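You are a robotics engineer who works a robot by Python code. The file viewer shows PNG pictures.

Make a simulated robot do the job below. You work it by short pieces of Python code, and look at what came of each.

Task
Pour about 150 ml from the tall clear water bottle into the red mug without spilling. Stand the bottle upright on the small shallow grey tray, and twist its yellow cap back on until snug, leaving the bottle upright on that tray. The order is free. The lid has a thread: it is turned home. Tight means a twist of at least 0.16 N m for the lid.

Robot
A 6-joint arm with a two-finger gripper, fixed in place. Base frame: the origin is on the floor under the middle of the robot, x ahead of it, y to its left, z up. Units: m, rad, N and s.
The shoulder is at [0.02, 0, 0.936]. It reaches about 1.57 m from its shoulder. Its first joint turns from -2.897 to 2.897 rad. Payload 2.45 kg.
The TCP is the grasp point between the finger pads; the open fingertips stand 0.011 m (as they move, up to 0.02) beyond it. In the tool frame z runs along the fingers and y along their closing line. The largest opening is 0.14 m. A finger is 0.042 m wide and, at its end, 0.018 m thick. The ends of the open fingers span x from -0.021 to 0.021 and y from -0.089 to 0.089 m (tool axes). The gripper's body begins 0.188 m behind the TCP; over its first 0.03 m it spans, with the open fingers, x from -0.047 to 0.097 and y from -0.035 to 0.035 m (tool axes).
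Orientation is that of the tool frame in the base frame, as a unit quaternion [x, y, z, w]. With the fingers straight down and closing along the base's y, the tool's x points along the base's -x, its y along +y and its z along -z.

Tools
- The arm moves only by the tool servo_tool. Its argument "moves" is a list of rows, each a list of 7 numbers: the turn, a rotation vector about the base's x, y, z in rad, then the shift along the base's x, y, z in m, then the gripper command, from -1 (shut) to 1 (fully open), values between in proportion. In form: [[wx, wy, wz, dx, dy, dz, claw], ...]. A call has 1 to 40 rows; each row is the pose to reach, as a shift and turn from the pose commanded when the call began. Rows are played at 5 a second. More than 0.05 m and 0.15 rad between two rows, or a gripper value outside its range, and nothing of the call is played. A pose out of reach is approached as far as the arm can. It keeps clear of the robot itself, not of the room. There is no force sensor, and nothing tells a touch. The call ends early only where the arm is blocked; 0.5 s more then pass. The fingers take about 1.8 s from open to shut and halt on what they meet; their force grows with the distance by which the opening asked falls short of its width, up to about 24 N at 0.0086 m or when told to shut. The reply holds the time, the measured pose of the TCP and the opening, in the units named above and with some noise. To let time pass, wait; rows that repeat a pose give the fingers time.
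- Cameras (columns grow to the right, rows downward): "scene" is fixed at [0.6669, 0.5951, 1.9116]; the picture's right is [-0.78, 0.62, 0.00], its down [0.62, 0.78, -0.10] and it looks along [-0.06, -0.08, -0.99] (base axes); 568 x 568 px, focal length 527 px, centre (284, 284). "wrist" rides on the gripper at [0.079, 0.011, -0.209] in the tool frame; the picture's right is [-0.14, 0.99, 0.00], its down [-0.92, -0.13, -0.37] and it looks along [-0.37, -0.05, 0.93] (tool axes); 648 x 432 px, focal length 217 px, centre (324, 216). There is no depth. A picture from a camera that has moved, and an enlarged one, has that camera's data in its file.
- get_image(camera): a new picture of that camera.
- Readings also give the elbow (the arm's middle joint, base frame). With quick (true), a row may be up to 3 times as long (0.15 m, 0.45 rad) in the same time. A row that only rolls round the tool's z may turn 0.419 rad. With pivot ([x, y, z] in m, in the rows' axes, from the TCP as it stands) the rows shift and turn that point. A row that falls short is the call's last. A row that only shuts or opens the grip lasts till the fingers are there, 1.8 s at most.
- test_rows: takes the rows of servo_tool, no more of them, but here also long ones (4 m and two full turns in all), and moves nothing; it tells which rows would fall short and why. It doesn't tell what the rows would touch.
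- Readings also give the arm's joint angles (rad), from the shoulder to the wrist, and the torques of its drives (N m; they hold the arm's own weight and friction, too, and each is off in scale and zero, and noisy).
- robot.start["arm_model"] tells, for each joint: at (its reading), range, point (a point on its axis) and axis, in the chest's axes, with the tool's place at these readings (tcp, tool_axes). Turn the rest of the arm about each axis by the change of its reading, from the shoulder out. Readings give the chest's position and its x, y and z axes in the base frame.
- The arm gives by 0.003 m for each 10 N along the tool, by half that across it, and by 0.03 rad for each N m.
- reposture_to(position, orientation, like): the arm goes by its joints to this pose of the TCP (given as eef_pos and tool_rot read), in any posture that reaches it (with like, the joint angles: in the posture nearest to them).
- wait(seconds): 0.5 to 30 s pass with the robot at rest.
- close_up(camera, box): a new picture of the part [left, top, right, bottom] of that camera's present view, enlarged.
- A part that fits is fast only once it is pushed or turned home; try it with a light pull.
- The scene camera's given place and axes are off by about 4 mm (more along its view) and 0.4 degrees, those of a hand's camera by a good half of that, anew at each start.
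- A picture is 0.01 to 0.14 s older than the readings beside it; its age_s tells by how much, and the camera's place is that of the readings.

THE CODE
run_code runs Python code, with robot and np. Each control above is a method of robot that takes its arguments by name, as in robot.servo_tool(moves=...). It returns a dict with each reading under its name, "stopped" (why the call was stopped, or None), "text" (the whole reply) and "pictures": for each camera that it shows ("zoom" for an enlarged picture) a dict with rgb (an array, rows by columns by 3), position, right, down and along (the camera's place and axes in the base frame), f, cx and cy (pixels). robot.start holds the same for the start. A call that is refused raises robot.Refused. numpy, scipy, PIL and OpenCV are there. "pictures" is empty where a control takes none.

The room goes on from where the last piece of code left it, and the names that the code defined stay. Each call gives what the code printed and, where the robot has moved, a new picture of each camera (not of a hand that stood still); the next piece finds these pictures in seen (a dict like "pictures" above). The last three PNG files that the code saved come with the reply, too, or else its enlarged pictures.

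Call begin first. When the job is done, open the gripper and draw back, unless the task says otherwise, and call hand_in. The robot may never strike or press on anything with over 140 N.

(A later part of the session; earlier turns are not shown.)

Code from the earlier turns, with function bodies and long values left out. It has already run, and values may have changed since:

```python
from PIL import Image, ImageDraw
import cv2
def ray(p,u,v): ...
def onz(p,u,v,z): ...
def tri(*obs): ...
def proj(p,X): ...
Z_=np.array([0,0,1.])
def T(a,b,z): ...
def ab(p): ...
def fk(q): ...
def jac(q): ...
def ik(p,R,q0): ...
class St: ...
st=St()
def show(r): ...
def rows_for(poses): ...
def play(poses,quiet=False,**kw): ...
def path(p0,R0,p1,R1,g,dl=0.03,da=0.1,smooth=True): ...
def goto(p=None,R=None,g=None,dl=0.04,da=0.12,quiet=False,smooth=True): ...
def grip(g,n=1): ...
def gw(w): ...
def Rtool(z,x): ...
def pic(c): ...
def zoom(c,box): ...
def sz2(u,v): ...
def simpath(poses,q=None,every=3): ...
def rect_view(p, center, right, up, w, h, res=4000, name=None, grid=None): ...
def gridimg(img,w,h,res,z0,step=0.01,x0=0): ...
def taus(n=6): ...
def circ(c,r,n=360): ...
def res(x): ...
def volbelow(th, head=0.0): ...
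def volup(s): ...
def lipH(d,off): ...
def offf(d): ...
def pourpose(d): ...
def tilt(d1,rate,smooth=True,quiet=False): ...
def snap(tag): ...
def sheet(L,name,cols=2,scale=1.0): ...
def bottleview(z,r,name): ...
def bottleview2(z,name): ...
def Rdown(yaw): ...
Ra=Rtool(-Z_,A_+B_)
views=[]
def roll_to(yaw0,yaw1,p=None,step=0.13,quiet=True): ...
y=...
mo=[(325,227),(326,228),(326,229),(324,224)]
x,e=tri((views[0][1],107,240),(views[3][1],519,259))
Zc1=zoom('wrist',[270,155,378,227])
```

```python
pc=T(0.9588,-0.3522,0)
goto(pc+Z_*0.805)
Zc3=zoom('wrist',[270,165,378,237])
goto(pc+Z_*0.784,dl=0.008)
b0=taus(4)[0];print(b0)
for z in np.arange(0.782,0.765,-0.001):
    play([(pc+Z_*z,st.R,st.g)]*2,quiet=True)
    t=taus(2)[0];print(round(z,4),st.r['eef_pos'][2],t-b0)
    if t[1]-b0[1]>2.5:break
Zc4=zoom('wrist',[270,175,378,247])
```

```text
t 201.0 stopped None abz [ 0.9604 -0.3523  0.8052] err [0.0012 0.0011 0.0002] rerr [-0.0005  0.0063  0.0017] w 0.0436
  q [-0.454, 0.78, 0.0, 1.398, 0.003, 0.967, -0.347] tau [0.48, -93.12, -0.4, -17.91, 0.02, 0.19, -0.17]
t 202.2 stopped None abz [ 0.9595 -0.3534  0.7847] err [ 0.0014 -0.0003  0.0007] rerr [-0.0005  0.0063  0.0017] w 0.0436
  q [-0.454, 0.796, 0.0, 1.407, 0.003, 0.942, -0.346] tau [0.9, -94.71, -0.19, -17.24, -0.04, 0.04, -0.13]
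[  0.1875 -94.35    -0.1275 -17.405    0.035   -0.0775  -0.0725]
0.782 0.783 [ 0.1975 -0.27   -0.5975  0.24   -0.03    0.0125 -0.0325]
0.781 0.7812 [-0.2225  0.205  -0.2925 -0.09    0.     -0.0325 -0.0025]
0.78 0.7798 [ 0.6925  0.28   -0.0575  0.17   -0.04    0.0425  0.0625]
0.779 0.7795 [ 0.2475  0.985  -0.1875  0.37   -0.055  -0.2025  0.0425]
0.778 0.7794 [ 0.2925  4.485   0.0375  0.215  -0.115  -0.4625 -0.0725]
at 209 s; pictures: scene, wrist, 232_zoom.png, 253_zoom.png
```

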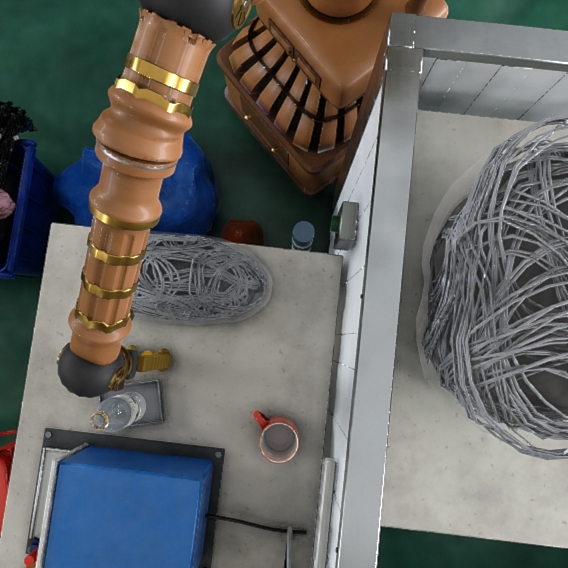

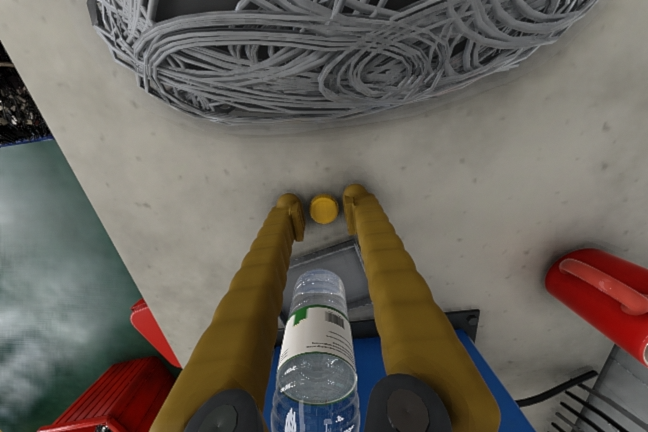

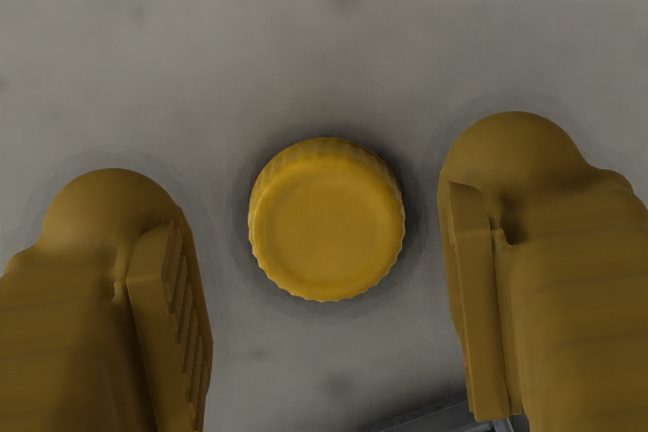

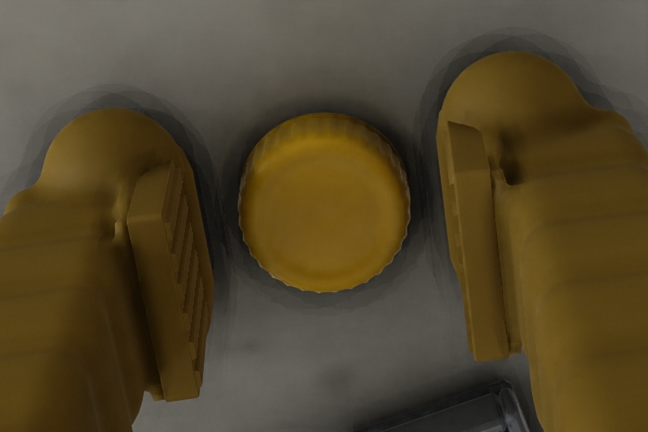

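```python
pc=T(0.9572,-0.3522,0)
goto(st.p+Z_*0.006,quiet=True)
goto(pc+Z_*0.797)
def capfit(z):
    im=z['rgb'].astype(float);R,G,B=im[...,0],im[...,1],im[...,2]
    m=((R-B)>55)&(R>G*1.15)
    n,lab,stt,cen=cv2.connectedComponentsWithStats(cv2.morphologyEx(m.astype(np.uint8),cv2.MORPH_OPEN,np.ones((3,3))))
    k=lab[216,324]
    return cen[k],stt[k]
cv=[];y=0
for y1 in (0,-70,70,0):
    if y1!=y: roll_to(y,y1);y=y1
    robot.wait(seconds=0.5)
    z=zoom('wrist',[270,170,378,242]);cv.append((str(y1),z));print(y1,capfit(z))
sheet(cv,'a.png')
```

```text
t 210.4 stopped None abz [ 0.9568 -0.3513  0.797 ] err [-0.0009  0.0003  0.    ] rerr [-0.0016  0.0037 -0.001 ] w 0.0437
  q [-0.454, 0.784, 0.0, 1.408, 0.0, 0.953, -0.342] tau [0.47, -92.87, -0.19, -18.05, 0.05, 0.06, -0.03]
0 (array([320.7406, 213.1425]), array([  243,   128,   160,   168, 20778], dtype=int32))
-70 (array([327.2401, 207.8467]), array([  249,   123,   158,   168, 20693], dtype=int32))
70 (array([316.813 , 212.1644]), array([  237,   128,   160,   169, 21399], dtype=int32))
0 (array([323.3889, 211.7125]), array([  245,   127,   160,   168, 20706], dtype=int32))
at 221 s; pictures: scene, wrist, a.png
```

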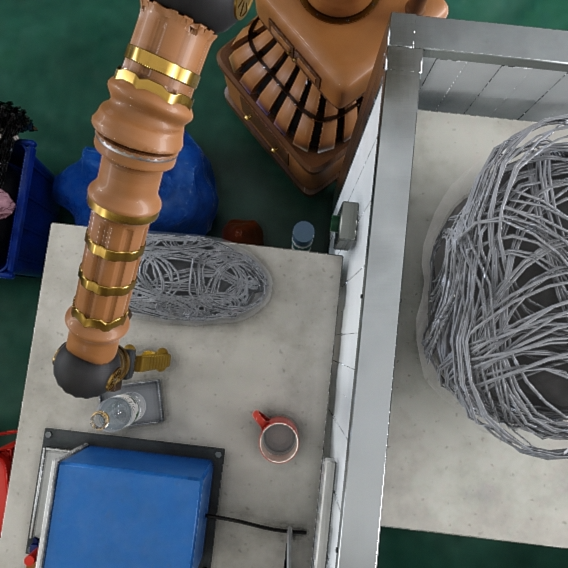

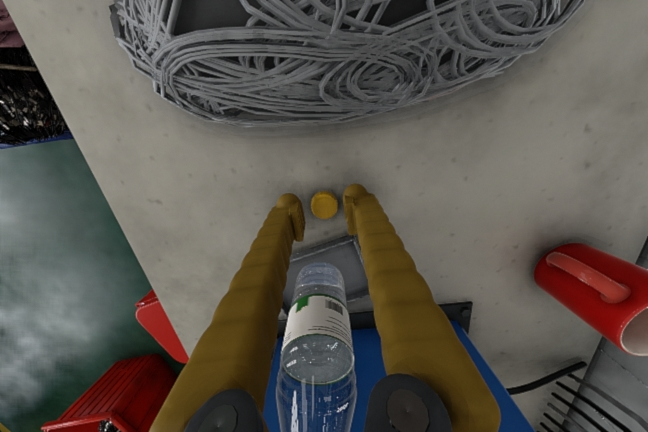

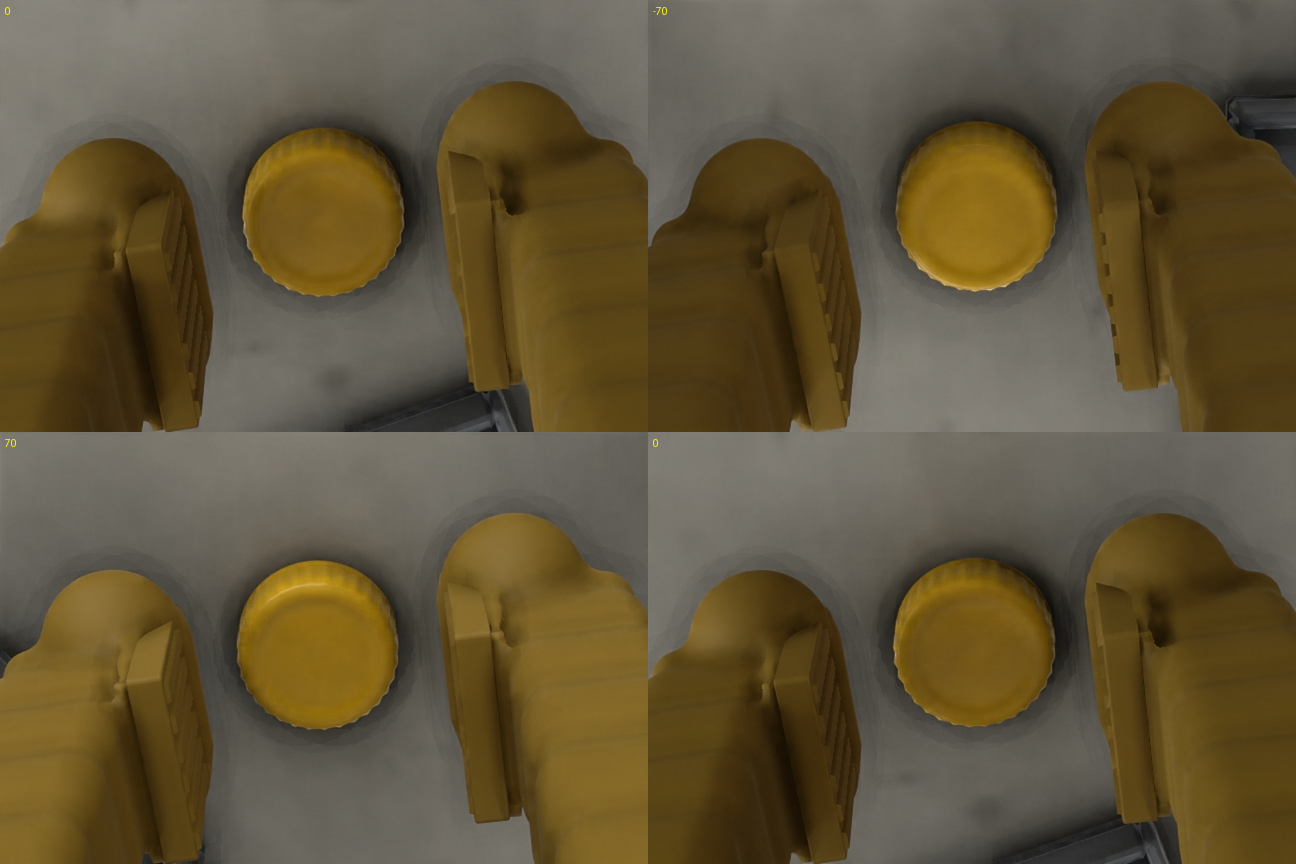

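```python
pc=T(0.9582,-0.3518,0)
goto(pc+Z_*0.7803,dl=0.006)
L=[('open',zoom('wrist',[270,175,378,247]))]
play([(st.p,st.R,gw(w)) for w in [0.04,0.037,0.034,0.031,0.028,0.026,0.024,0.022,0.02,0.02]])
grip(-1,1)
print(taus(3)[0]-b0)
L.append(('shut',zoom('wrist',[270,175,378,247])))
goto(pc+Z_*0.81,dl=0.008)
L.append(('lifted',zoom('wrist',[270,175,378,247])))
sheet(L,'a.png')
```

```text
t 222.8 stopped None abz [ 0.9596 -0.3506  0.7817] err [0.0001 0.0018 0.0014] rerr [-0.0071  0.0014 -0.0028] w 0.0437
  q [-0.456, 0.798, 0.0, 1.412, -0.005, 0.935, -0.337] tau [0.49, -94.66, 0.19, -17.56, 0.01, 0.03, -0.01]
t 225.9 stopped None abz [ 0.9596 -0.3509  0.7817] err [0.0003 0.0016 0.0014] rerr [-0.0071  0.0014 -0.0028] w 0.032
  q [-0.456, 0.798, 0.0, 1.412, -0.005, 0.935, -0.337] tau [0.46, -92.67, 0.03, -17.3, -0.05, -0.24, -0.01]
t 226.3 stopped None abz [ 0.9596 -0.3509  0.7817] err [0.0003 0.0016 0.0014] rerr [-0.0071  0.0014 -0.0028] w 0.032
  q [-0.456, 0.798, 0.0, 1.412, -0.005, 0.935, -0.337] tau [0.82, -92.7, 0.37, -16.79, 0.01, -0.2, -0.06]
[ 0.3058  1.4267 -0.0025  0.235  -0.085  -0.0725 -0.0308]
t 228.8 stopped None abz [ 0.9593 -0.3528  0.8108] err [0.0015 0.0001 0.0008] rerr [-0.0045  0.0003 -0.0028] w 0.032
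  q [-0.456, 0.775, 0.0, 1.4, -0.005, 0.97, -0.337] tau [0.67, -92.02, -0.2, -17.62, 0.07, 0.06, -0.21]
at 229 s; pictures: scene, wrist, a.png
```

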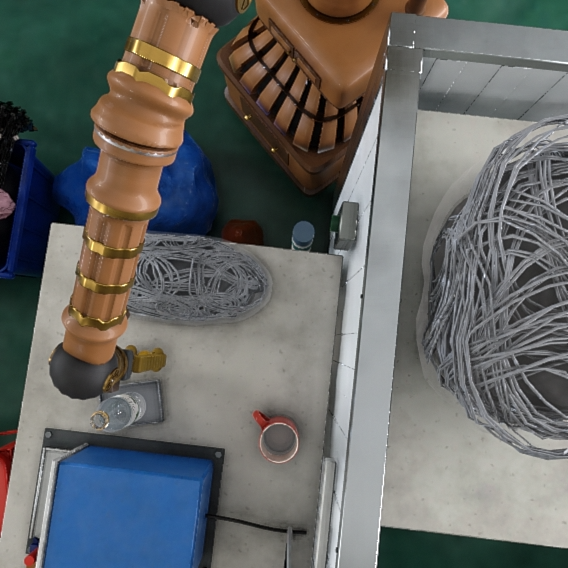

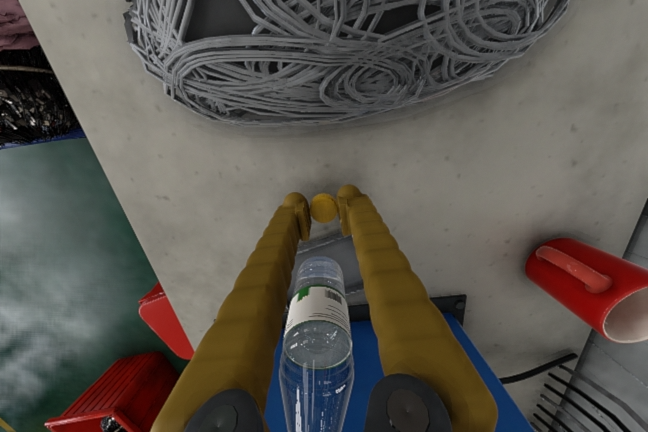

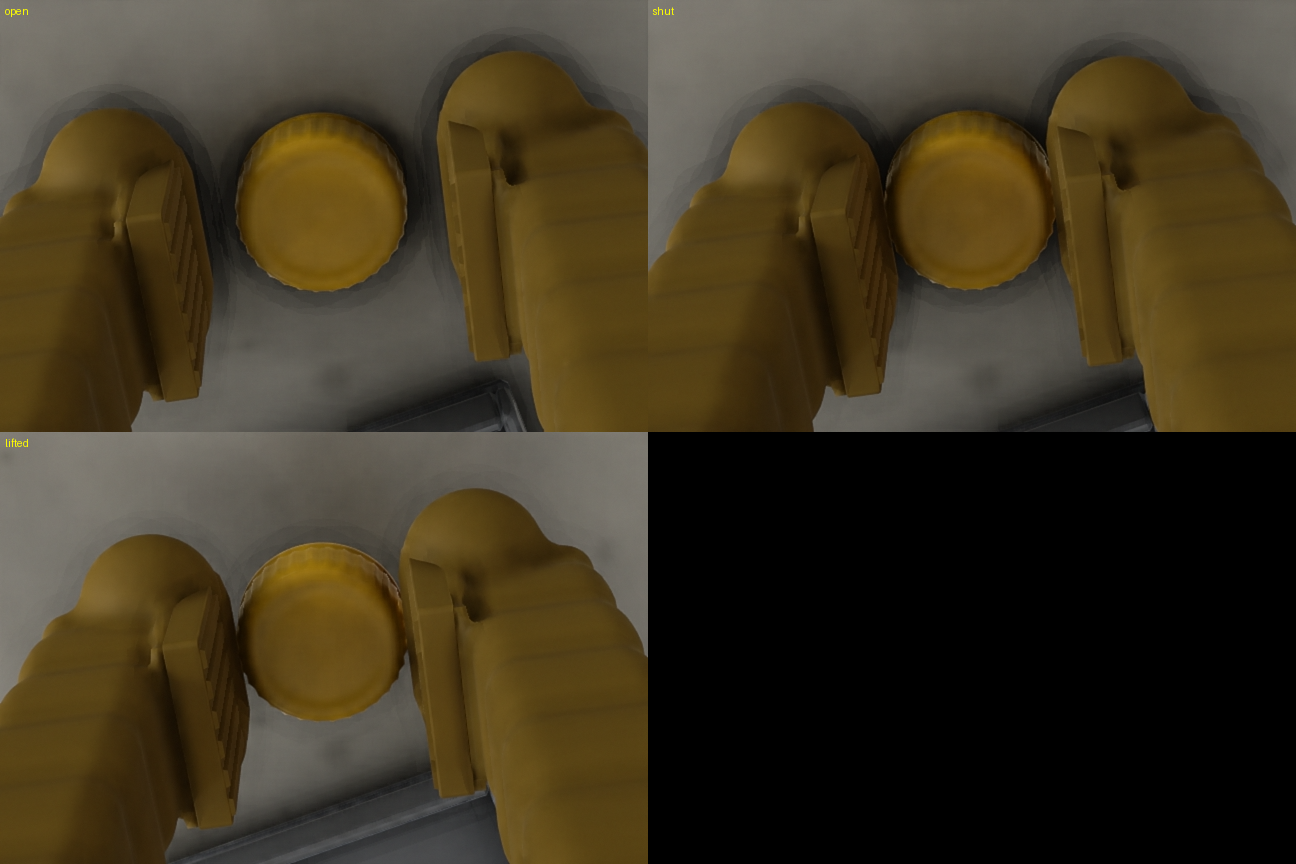

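```python
goto(pc+Z_*1.04,dl=0.035)
CAPO=np.array([0.001,0,0])
def cappose(xy,z,yaw,g=-1.0):
    R=Rdown(yaw);return (xy+Z_*z-R@CAPO,R,g)
PM=T(1.064,-0.373,0)
goto(*cappose(PM,1.04,0))
goto(*cappose(PM,1.012,0),dl=0.012)
def turn(y0,y1,z0,z1,step=7,quiet=True,g=-1.0):
    n=max(1,int(np.ceil(abs(y1-y0)/step)))
    return play([cappose(PM,z0+(z1-z0)*k/n,y0+(y1-y0)*k/n,g) for k in range(1,n+1)],quiet)
L=[];y=0
for y1 in (0,-90,55,145):
    if y1!=y: turn(y,y1,1.012,1.012,quiet=False);y=y1
    robot.wait(seconds=0.5)
    L.append((str(y1),zoom('wrist',[270,160,378,232])))
sheet(L,'a.png')
Sb1=zoom('scene',[60,375,150,465]);Image.fromarray(Sb1['rgb']).save('b.png')
```

```text
t 231.2 stopped None abz [ 0.9603 -0.3527  1.0399] err [ 0.0021  0.0009 -0.0001] rerr [-0.0071  0.0014 -0.0028] w 0.032
  q [-0.456, 0.653, 0.0, 1.192, -0.005, 1.3, -0.339] tau [0.01, -86.41, -0.66, -19.99, -0.02, -0.06, 0.01]
t 232.7 stopped None abz [ 1.0647 -0.3735  1.0392] err [ 0.0001 -0.0006 -0.0008] rerr [-0.0008  0.0018 -0.001 ] w 0.032
  q [-0.468, 0.857, 0.0, 0.799, -0.002, 1.487, -0.328] tau [0.13, -101.5, -0.18, -20.53, -0.08, 0.0, 0.02]
t 234.0 stopped None abz [ 1.0663 -0.3725  1.0111] err [ 0.0005  0.0013 -0.0009] rerr [-0.0008  0.0018 -0.001 ] w 0.032
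  q [-0.468, 0.857, 0.0, 0.846, 0.0, 1.438, -0.328] tau [0.43, -102.12, -0.5, -19.91, -0.03, -0.18, -0.06]
t 237.4 stopped None abz [ 1.0641 -0.3746  1.0121] err [ 0.0005 -0.0004  0.0001] rerr [ 0.0008  0.0019 -0.0046] w 0.032
  q [-0.468, 0.855, 0.0, 0.853, 0.0, 1.435, 1.243] tau [0.5, -101.01, -0.99, -20.01, -0.08, -0.16, -0.19]
t 242.5 stopped None abz [ 1.0654 -0.3735  1.0115] err [ 0.0015 -0.0004 -0.0005] rerr [-0.0003  0.0028  0.0002] w 0.032
  q [-0.469, 0.857, 0.0, 0.848, 0.0, 1.44, -1.29] tau [0.62, -102.15, -0.08, -20.22, 0.01, -0.07, -0.05]
t 246.0 stopped None abz [ 1.0633 -0.3721  1.0106] err [-0.0002  0.0003 -0.0014] rerr [0.     0.     0.0014] w 0.032
  q [-0.468, 0.852, 0.0, 0.86, 0.0, 1.429, -2.861] tau [0.86, -101.9, -0.37, -19.68, 0.07, -0.19, 0.04]
at 247 s; pictures: scene, wrist, a.png, b.png
```

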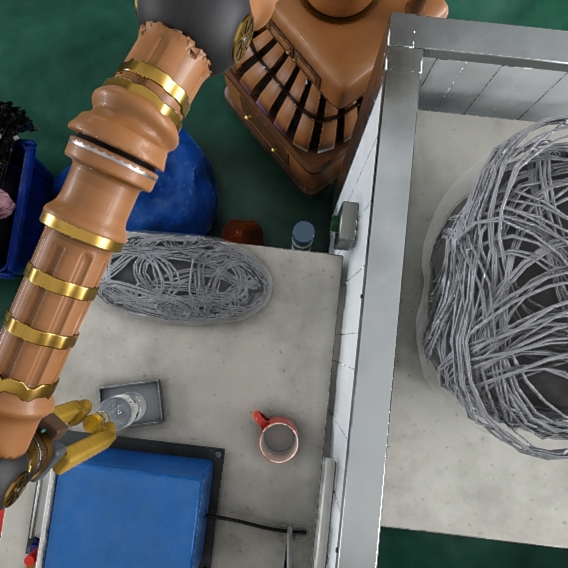

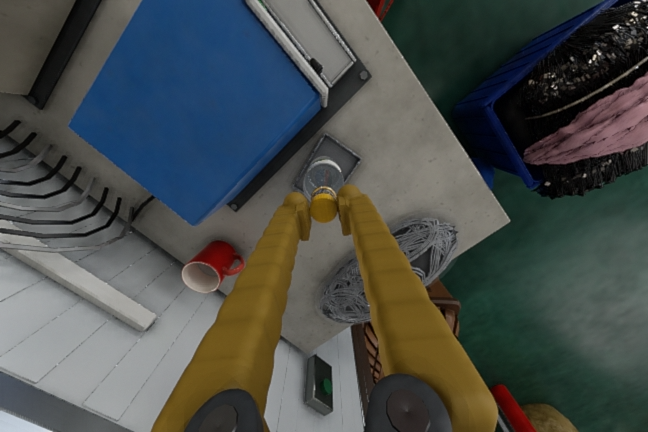

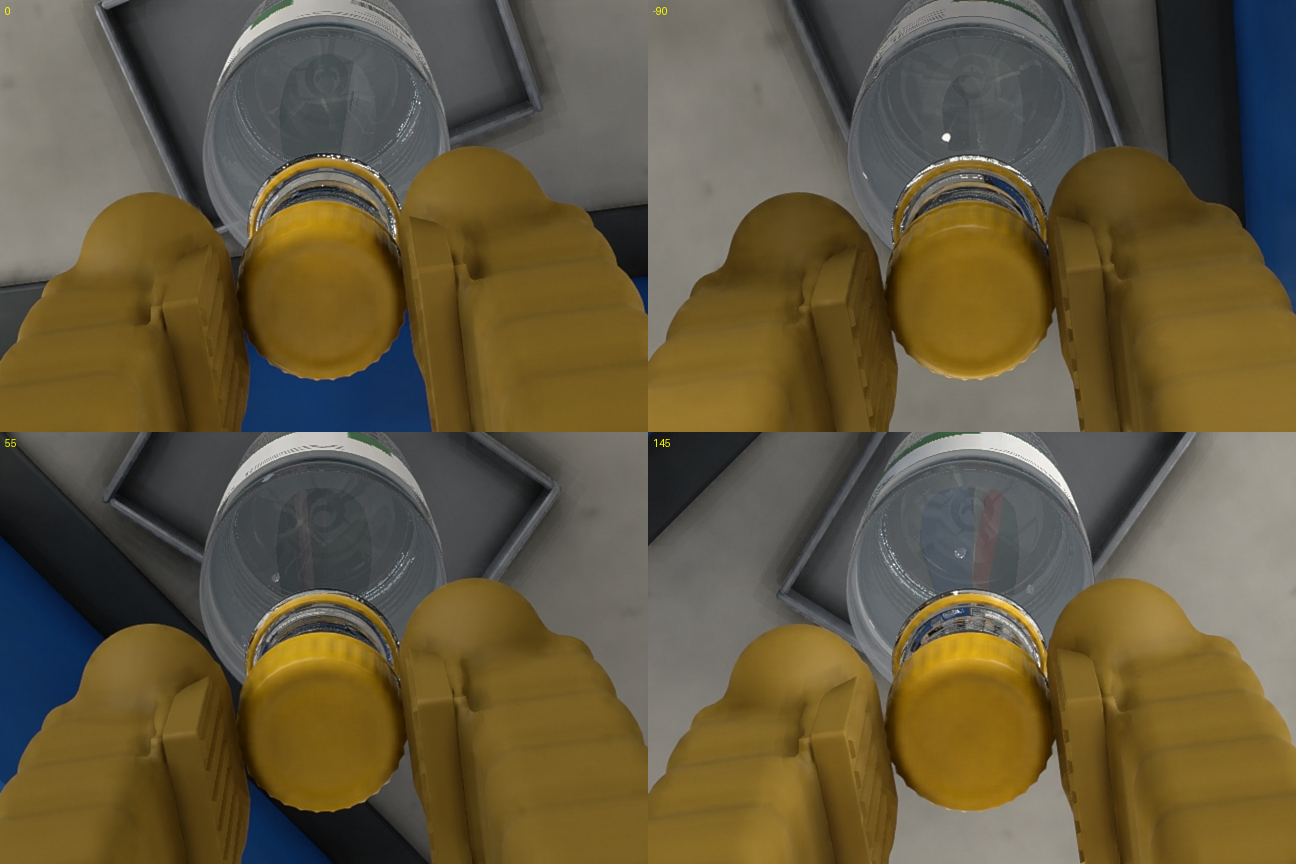

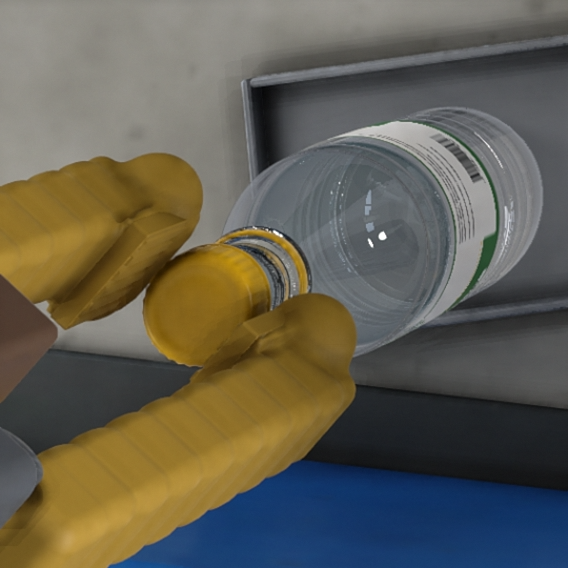

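```python
play([cappose(PM,z,145) for z in (1.009,1.006,1.004,1.003,1.003)],quiet=True)
B0=taus(8)[0];q0=np.array(st.r['joint angles']);print(B0)
def wrench(t):
    # force on the tool from the torque change, assuming it acts at the cap
    J=jac(np.array(st.r['joint angles']));d=t-B0
    w=np.array([1/.3,1/.35,0,1/.25,1/.06,1/.07,0])
    F=np.linalg.lstsq((J[:3].T*w[:,None]),-d*w,rcond=None)[0]
    return np.round(ab(F),1),round(d[6],3)
for z in np.arange(1.002,0.985,-0.001):
    play([cappose(PM,z,145)]*2,quiet=True)
    t=taus(2)[0];F,m=wrench(t);print(round(z,4),st.r['eef_pos'][2],F,m,round(t[1]-B0[1],1))
    if t[1]-B0[1]>4.5:break
ZC=z
Zs=zoom('wrist',[270,160,378,232]);Sb2=zoom('scene',[60,375,150,465])
```

```text
[   0.6775 -101.1475   -0.2212  -20.365     0.01     -0.0713   -0.1   ]
1.002 1.0026 [-0.1 -0.1  0.1] 0.035 -0.0
1.001 1.0016 [-0.   0.1 -0.2] 0.09 -0.6
1.0 1.0009 [-0.1 -0.   0.4] 0.025 0.4
0.999 0.9993 [-0.1 -0.2  0.1] 0.08 0.1
0.998 0.9975 [-0.2  0.  -0.1] 0.055 -0.5
0.997 0.9973 [ 0.  -0.1  0.2] -0.02 -0.3
0.996 0.9951 [-0.1  0.1 -0.3] 0.01 -0.6
0.995 0.9939 [-0.6  0.2 -0.1] 0.015 -0.2
0.994 0.9934 [-0.3  0.1 -0.5] 0.06 -1.0
0.993 0.9923 [-0.2 -0.  -0. ] -0.07 -0.2
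0.992 0.9904 [-0.4 -0.1 -1.4] 0.03 -1.9
0.991 0.9904 [-0.8  0.3  1.1] 0.0 0.9
0.99 0.9903 [-1.4 -0.7  6.1] 0.02 7.1
at 265 s; pictures: scene, wrist, 344_zoom.png, 345_zoom.png
```

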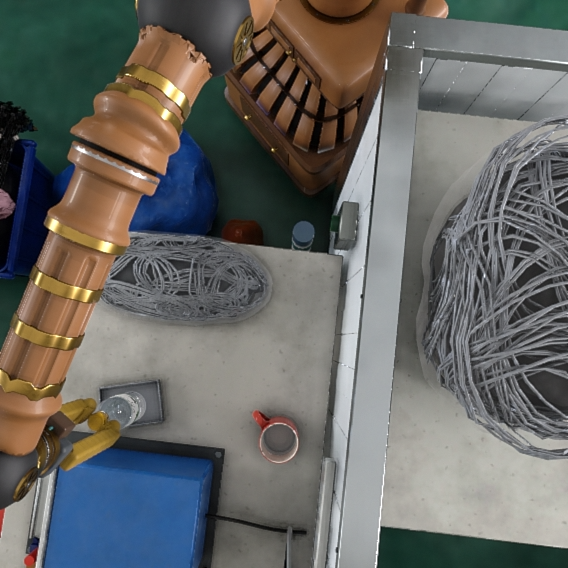

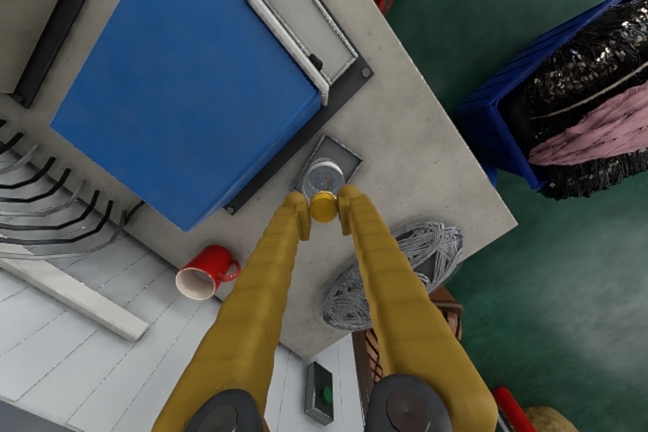

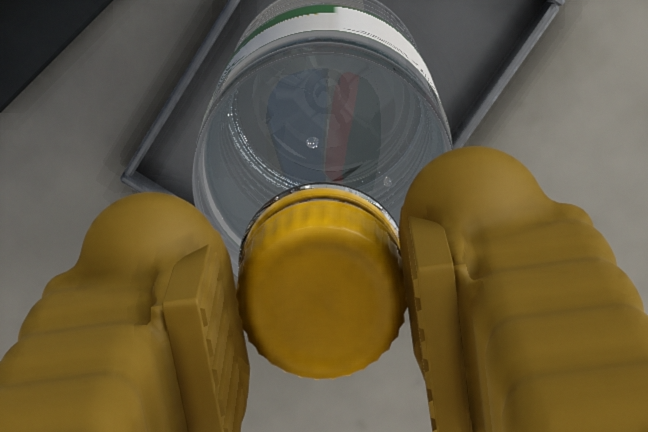

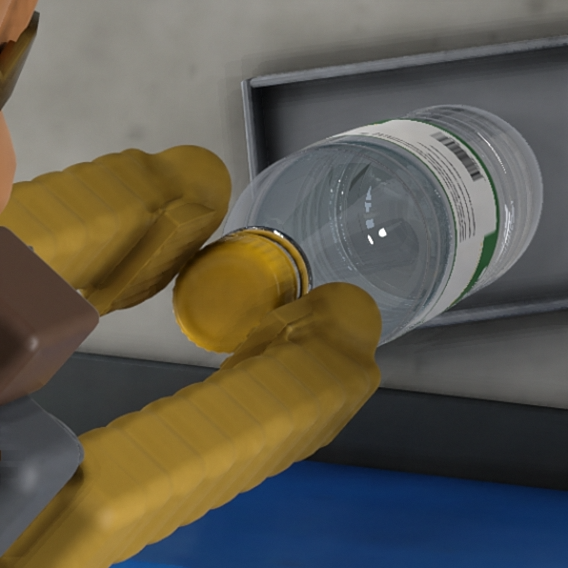

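```python
st.y=145;st.z=0.990
SL=[('start',Sb2)]
def screw(dy,Ft,n=3,pitch=0.003,step=6):
    z1=st.z-pitch*dy/360
    turn(st.y,st.y-dy,st.z,z1,step=step);st.y-=dy;st.z=z1
    t=taus(n)[0];F,m=wrench(t)
    print('yaw',st.y,'z',round(st.z,4),'meas',st.r['eef_pos'][2],'F',F,'tau7',m,'w',st.r['width'],'q7',st.r['joint angles'][6])
    st.z+=np.clip((F[2]-Ft)/4000*0.6,-0.0008,0.0008)
    return F,m
for i in range(5):
    F,m=screw(30,8)
    SL.append((str(st.y),zoom('scene',[60,375,150,465])))
    if abs(m)>0.2:break
sheet(SL,'a.png',cols=3,scale=0.8)
```

```text
yaw 115 z 0.9898 meas 0.99 F [-0.7  0.1  4.5] tau7 0.07 w 0.032 q7 -2.335
yaw 85 z 0.989 meas 0.991 F [-1.   0.   6.5] tau7 0.123 w 0.032 q7 -1.813
yaw 55 z 0.9885 meas 0.9908 F [0.1 0.8 5.8] tau7 0.083 w 0.032 q7 -1.288
yaw 25 z 0.9879 meas 0.9905 F [0.8 0.3 3.6] tau7 0.047 w 0.032 q7 -0.766
yaw -5 z 0.987 meas 0.9895 F [-0.9  0.3  7.5] tau7 0.063 w 0.032 q7 -0.244
at 276 s; pictures: scene, wrist, a.png
```

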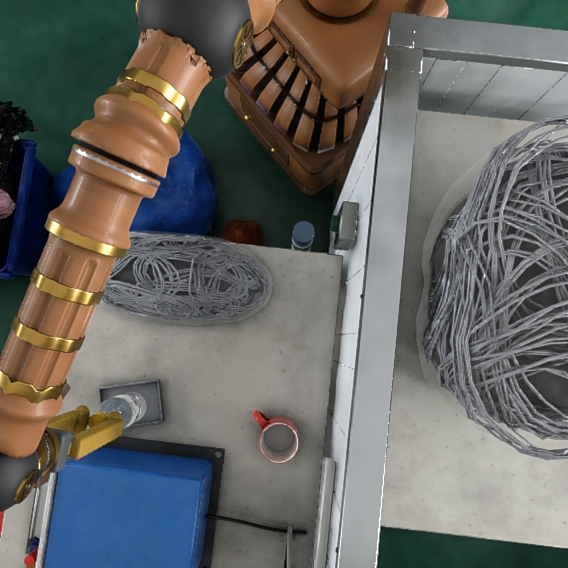

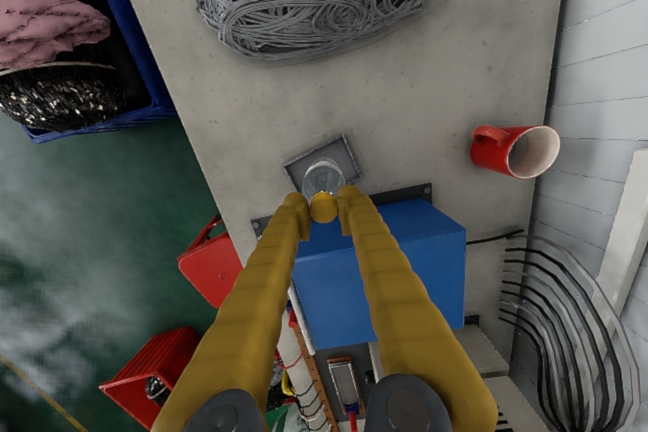

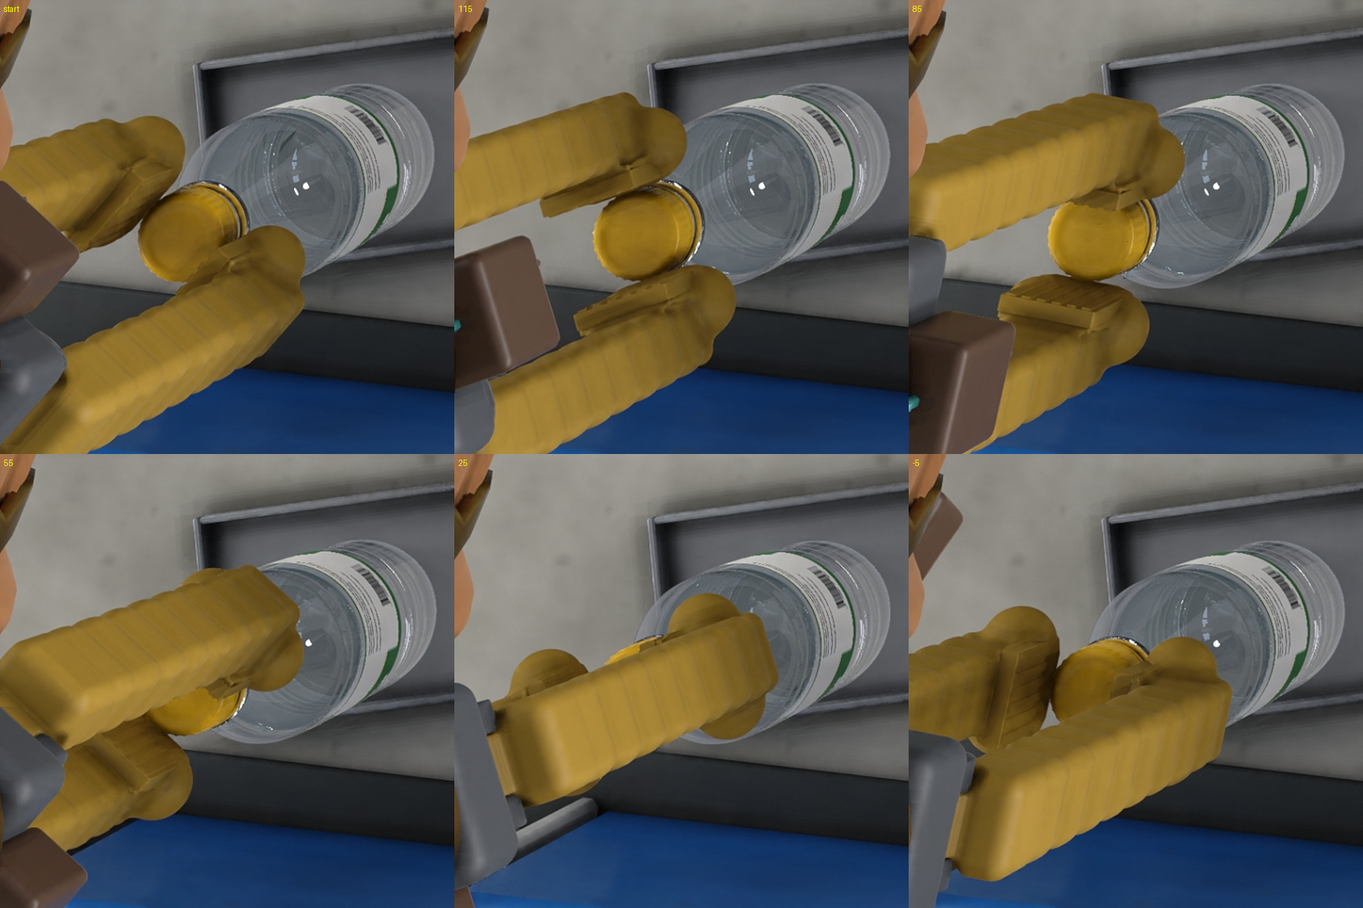

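```python
SL=[]
for i in range(6):
    F,m=screw(30,11,n=4)
    SL.append((str(st.y),zoom('scene',[60,375,150,465])))
    if abs(m)>0.2:break
sheet(SL,'a.png',cols=3,scale=0.8)
Zs2=zoom('wrist',[270,160,378,232]);Image.fromarray(Zs2['rgb']).save('b.png')
```

```text
yaw -35 z 0.9867 meas 0.99 F [0.8 0.3 5.4] tau7 0.092 w 0.032 q7 0.278
yaw -65 z 0.9856 meas 0.9884 F [-0.5  0.5  7.2] tau7 0.098 w 0.032 q7 0.806
yaw -95 z 0.9848 meas 0.9874 F [-0.1  0.1 10.1] tau7 0.118 w 0.032 q7 1.328
yaw -125 z 0.9844 meas 0.9878 F [-0.8 -0.1 10.5] tau7 0.078 w 0.032 q7 1.848
yaw -155 z 0.9841 meas 0.9878 F [-0.9  0.1 11.1] tau7 0.125 w 0.032 q7 2.372
yaw -185 z 0.9839 meas 0.9883 F [ 0.3  0.5 11.4] tau7 0.1 w 0.032 q7 2.894
at 292 s; pictures: scene, wrist, a.png, b.png
```

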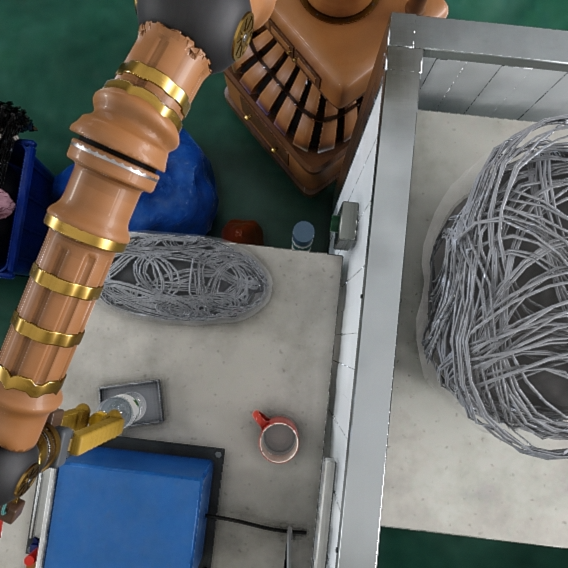

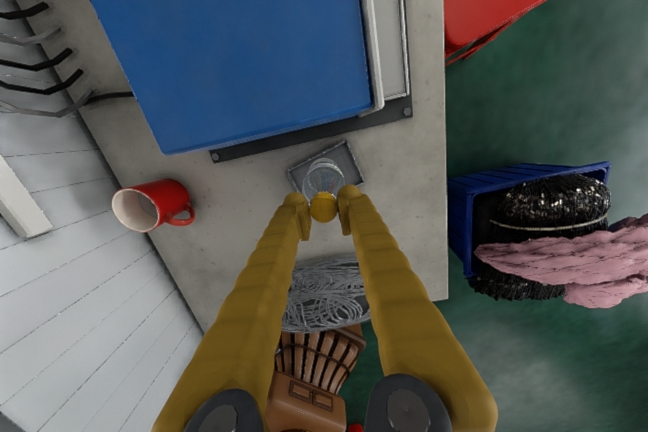

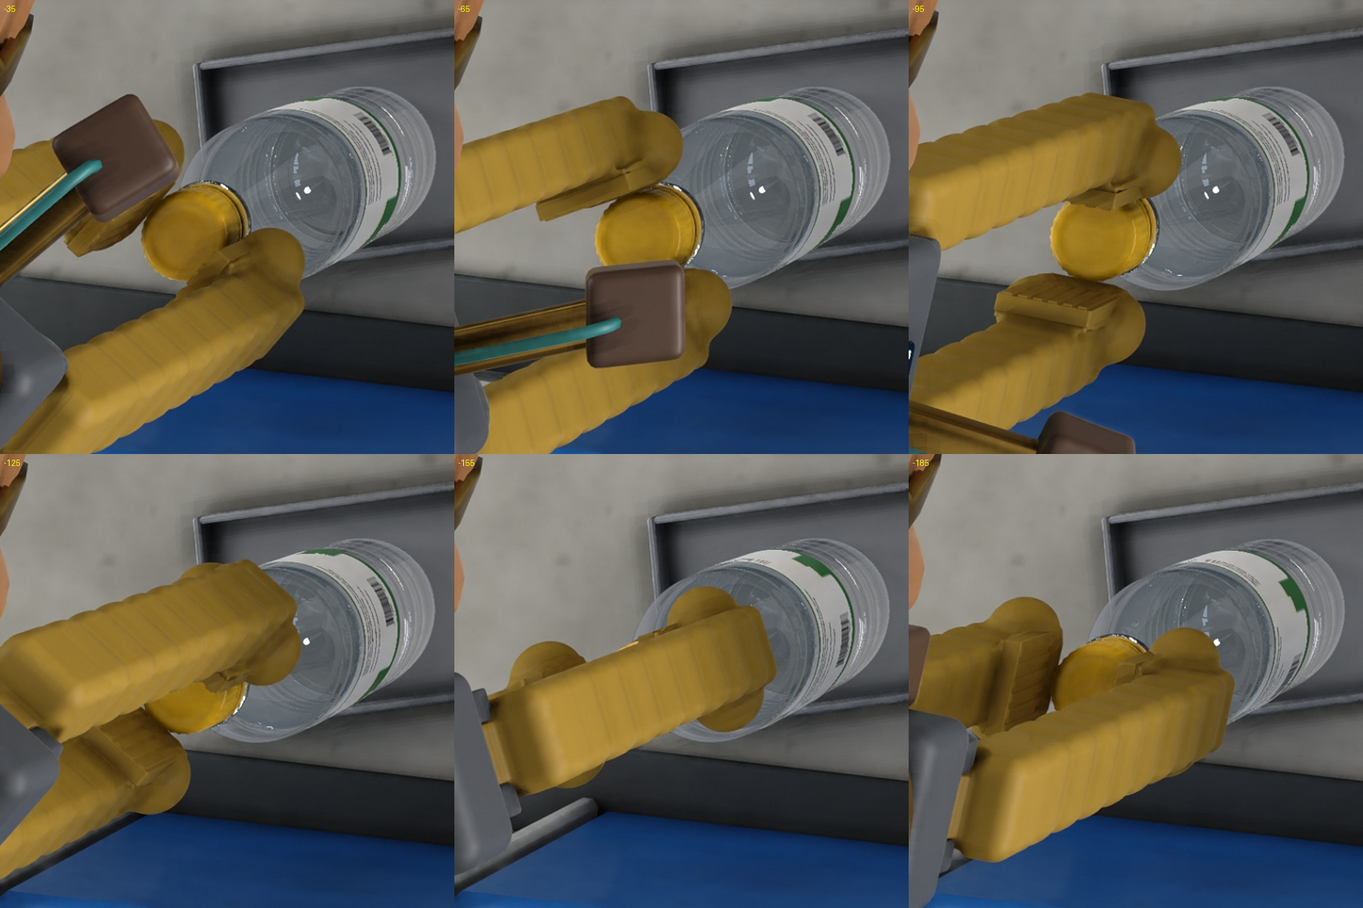

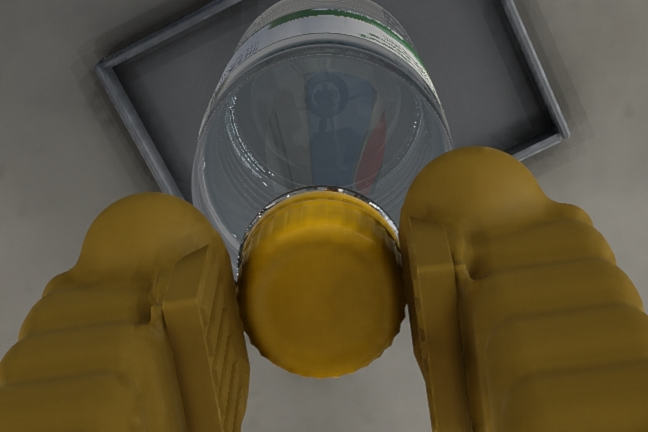

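```python
play([cappose(PM,z,st.y) for z in (0.985,0.986,0.987,0.9875,0.9875)],quiet=True)
print(wrench(taus(3)[0]))
play([cappose(PM,0.9875,st.y,gw(w)) for w in (0.02,0.025,0.029,0.032,0.036,0.04,0.046,0.046,0.046,0.046)])
CAPO=np.zeros(3)
g=gw(0.046)
play([cappose(PM,z,st.y,g) for z in (0.99,0.995,1.0,1.005,1.01)],quiet=True)
Su0=zoom('scene',[60,375,150,465])
turn(st.y,120,1.01,1.01,step=8,g=g,quiet=False);st.y=120
robot.wait(seconds=0.5)
Zu=zoom('wrist',[270,160,378,232]);Su1=zoom('scene',[60,375,150,465])
print(robot.get_image(camera='scene')['text'])
```

```text
(array([-0.1,  0.4,  2.1]), np.float64(-0.05))
t 297.0 stopped None abz [ 1.0633 -0.3731  0.9875] err [0.0004 0.0001 0.    ] rerr [0.0019 0.0007 0.0009] w 0.0461
  q [-0.468, 0.855, 0.0, 0.897, 0.003, 1.389, 2.896] tau [0.95, -101.57, -0.51, -19.83, 0.12, -0.27, -0.07]
t 306.6 stopped None abz [ 1.0647 -0.3731  1.0094] err [ 0.0005  0.0004 -0.0006] rerr [ 0.      0.     -0.0011] w 0.0461
  q [-0.468, 0.853, 0.0, 0.86, 0.0, 1.428, -2.423] tau [-0.07, -100.68, 0.17, -20.27, 0.1, -0.14, -0.08]
taken
at 307 s; pictures: scene, wrist, 417_zoom.png, 420_zoom.png, 421_zoom.png
```

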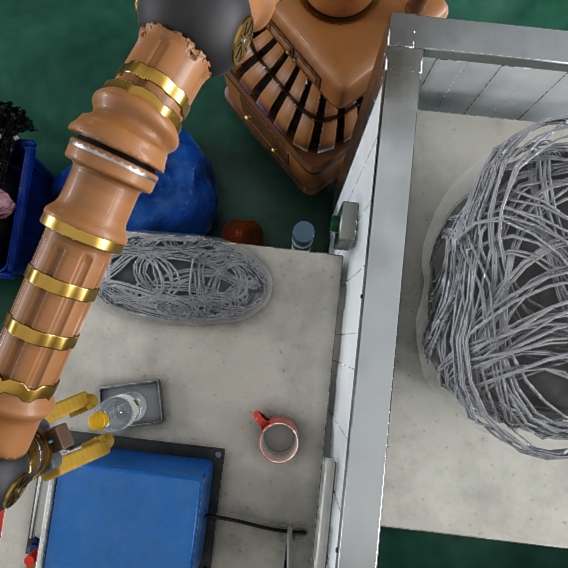

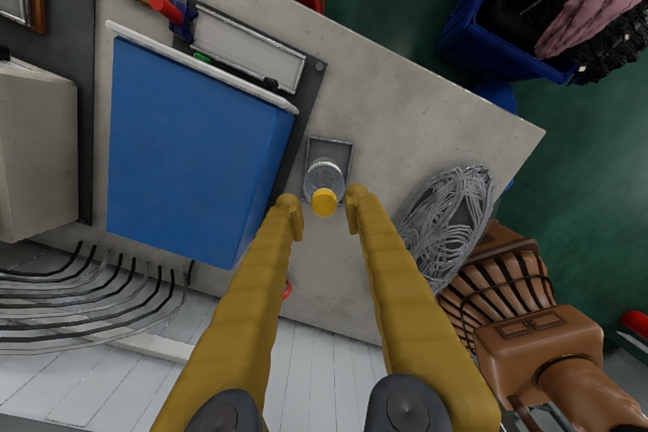

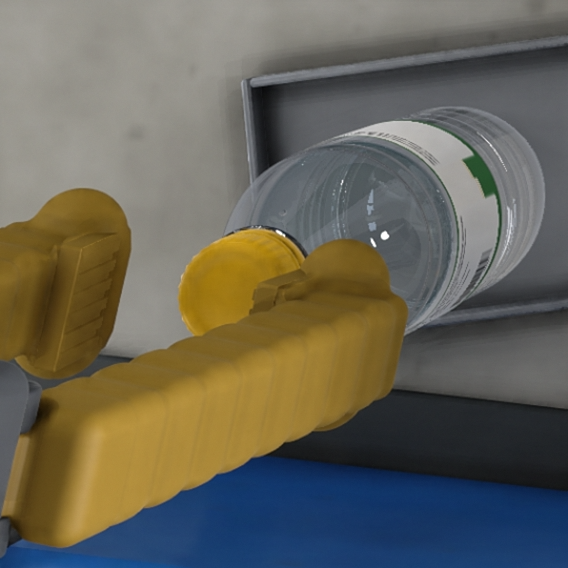

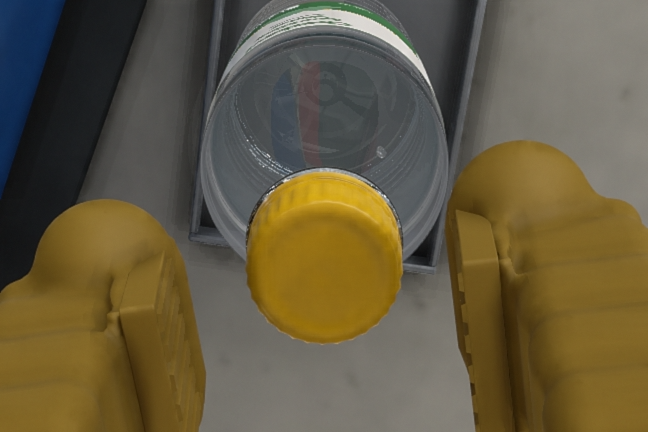

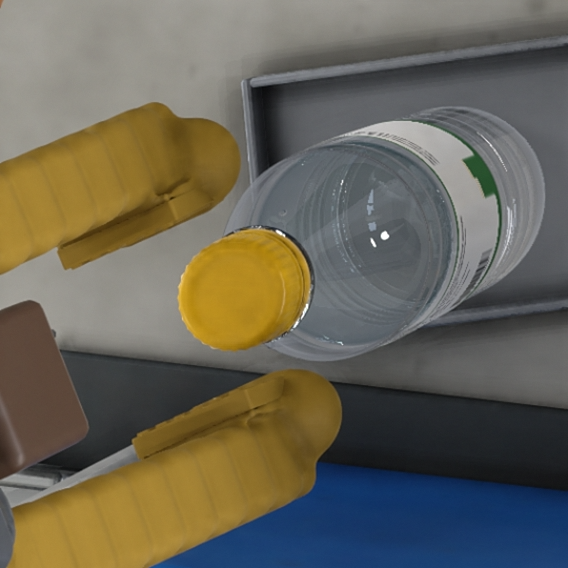

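```python
def unwrap(z,c=None):
    c=PMS if c is None else c
    camdir=np.array(z['position'])-c;ph0=np.arctan2(camdir[1],camdir[0])
    ph=ph0+np.radians(np.arange(-70,70,0.25));zs=np.arange(0.885,0.815,-0.0005)
    P_,Z2_=np.meshgrid(ph,zs)
    X=np.stack([c[0]+.0327*np.cos(P_),c[1]+.0327*np.sin(P_),Z2_],-1)
    uv=proj(z,X).astype(np.float32)
    return cv2.remap(z['rgb'],uv[...,0]-.5,uv[...,1]-.5,cv2.INTER_LINEAR)
capS=onz(Su1,238,293,0.981);print(ab(capS))
PMS=np.array([capS[0],capS[1],0])
ims=[unwrap(z) for z in [Sb2]+[s[1] for s in SL]+[Su1]]
Image.fromarray(np.vstack(ims)).save('a.png')
def dang(z0,z1,guess,rng=20):
    a=unwrap(z0)[35:115].astype(np.float32).mean(2);b=unwrap(z1)[35:115].astype(np.float32).mean(2)
    a=a-cv2.GaussianBlur(a,(0,0),12);b=b-cv2.GaussianBlur(b,(0,0),12)
    best=[]
    for k in range(int((guess-rng)*4),int((guess+rng)*4)):
        # clockwise turn moves things to smaller angles
        lo=max(100,100+k);hi=min(460,460+k)
        x=a[:,lo:hi];y=b[:,lo-k:hi-k]
        best.append(((x*y).sum()/np.sqrt((x*x).sum()*(y*y).sum()),k/4))
    return max(best)
prev=Sb2
for (t,z),gs in zip(SL,[0,0,0,25,30,30]):
    print(t,dang(prev,z,gs));prev=z
print(dang(prev,Su1,0))
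```

```text
[ 1.068 -0.367  0.981]
-35 (np.float32(0.69794947), 8.0)
-65 (np.float32(0.87762934), 0.5)
-95 (np.float32(0.9756881), 0.0)
-125 (np.float32(0.66189927), 11.0)
-155 (np.float32(0.78191125), 28.0)
-185 (np.float32(0.6768224), 27.5)
(np.float32(0.99613214), 0.0)
at 307 s; pictures: a.png
```

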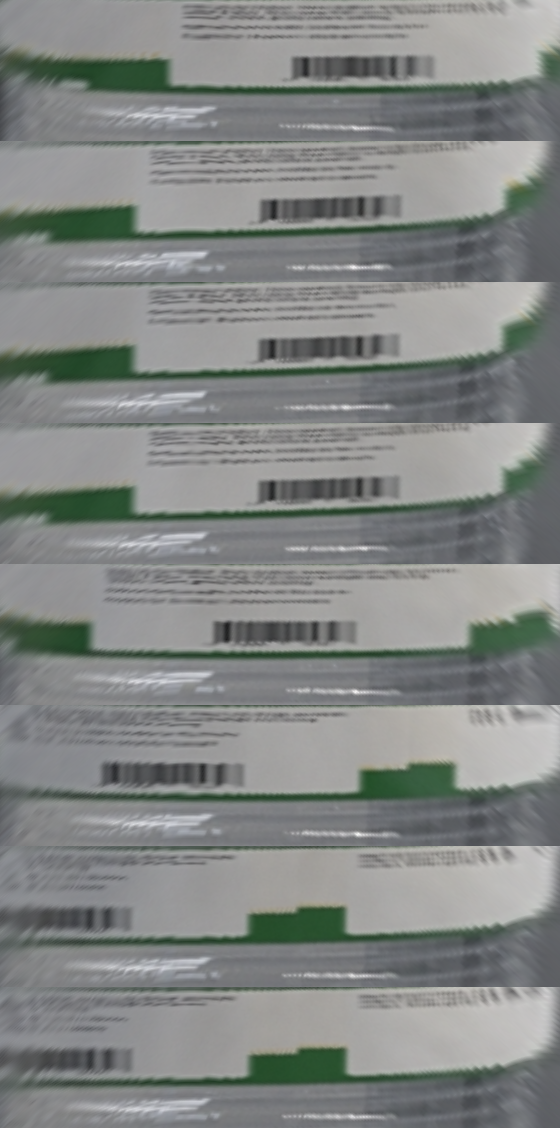

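```python
turn(120,140,1.01,1.01,g=g);a1=taus(10)
turn(140,130,1.01,1.0,g=g);st.y=130
play([cappose(PM,z,130,g) for z in (0.995,0.99,0.987,0.9855,0.9855)],quiet=True)
turn(130,125,0.9855,0.9855,g=g,step=3);st.y=125;st.z=0.9855
a2=taus(12);print('ccw',a1[0][6],'cw',a2[0][6])
B0=a2[0]
play([cappose(PM,st.z,st.y,gw(w)) for w in (0.042,0.038,0.035,0.032,0.029,0.026,0.023,0.02,0.02)],quiet=True)
grip(-1,1)
print(wrench(taus(3)[0]))
def press(Ft):
    for i in range(14):
        F,m=wrench(taus(2)[0])
        print('  z',round(st.z,4),'meas',st.r['eef_pos'][2],F,m,st.r['width'])
        if abs(F[2]-Ft)<2:break
        st.z+=np.clip((F[2]-Ft)/3300,-0.002,0.002)
        play([cappose(PM,st.z,st.y)]*2,quiet=True)
press(20)
Wv=[('p20',zoom('wrist',[270,160,378,232]))]
Sv=[('p20',zoom('scene',[60,375,150,465]))];print(dang(Su1,Sv[-1][1],0))
def tight(dy,step=3,n=5):
    r=turn(st.y,st.y-dy,st.z,st.z,step=step);st.y-=dy
    L=[r['joint torques']]
    for i in range(n): L.append(taus(1)[0])
    L=np.array(L);F,m=wrench(L.mean(0))
    Sv.append((str(st.y),zoom('scene',[60,375,150,465])));Wv.append((str(st.y),zoom('wrist',[270,160,378,232])))
    print('yaw',st.y,'meas',st.r['eef_pos'][2],'F',F,'tau7',m,L[:,6]-B0[6],'w',st.r['width'],'bottle',dang(Sv[-2][1],Sv[-1][1],dy/2,dy/2+4))
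for i in range(3):tight(15)
sheet(Wv,'a.png');sheet(Sv,'b.png')
```

```text
ccw -0.05600000000000001 cw -0.06583333333333334
t 320.8 stopped None abz [ 1.0653 -0.3727  0.9845] err [ 0.0007  0.0011 -0.001 ] rerr [-0.002   0.0002  0.0002] w 0.0316
  q [-0.469, 0.859, 0.0, 0.895, 0.0, 1.389, -2.51] tau [0.49, -103.41, 0.04, -21.17, 0.02, -0.19, -0.16]
(array([-0.2, -0.1, -1.8]), np.float64(-0.038))
  z 0.9855 meas 0.9845 [-0.4  0.  -2. ] 0.011 0.0316
  z 0.9835 meas 0.9845 [ 0.7 -0.1  4.2] -0.084 0.0316
  z 0.9815 meas 0.9844 [-1.  -0.   8.7] -0.009 0.0316
  z 0.9795 meas 0.9844 [-1.7  0.5 13.1] 0.046 0.0316
  z 0.9775 meas 0.9844 [-1.8 -1.  17.7] -0.084 0.0316
  z 0.9768 meas 0.9844 [-1.6 -1.1 17.5] 0.006 0.0316
  z 0.976 meas 0.9844 [-2.4  0.1 19.7] -0.044 0.0316
(np.float32(0.9286699), 0.5)
yaw 110 meas 0.9843 F [ 0.9  0.5 20. ] tau7 0.039 [-0.2942  0.2258  0.1058  0.0858  0.0758  0.0358] w 0.0316 bottle (np.float32(0.8242839), 10.0)
yaw 95 meas 0.9845 F [-2.2  0.5 20.1] tau7 0.066 [-0.1142  0.1358  0.1458  0.2158 -0.0242  0.0358] w 0.0316 bottle (np.float32(0.65182704), 12.5)
yaw 80 meas 0.9844 F [-2.4  1.1 20.4] tau7 0.024 [-0.3142  0.1158  0.1858  0.0658  0.0358  0.0558] w 0.0316 bottle (np.float32(0.904295), 14.75)
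at 338 s; pictures: scene, wrist, a.png, b.png
```

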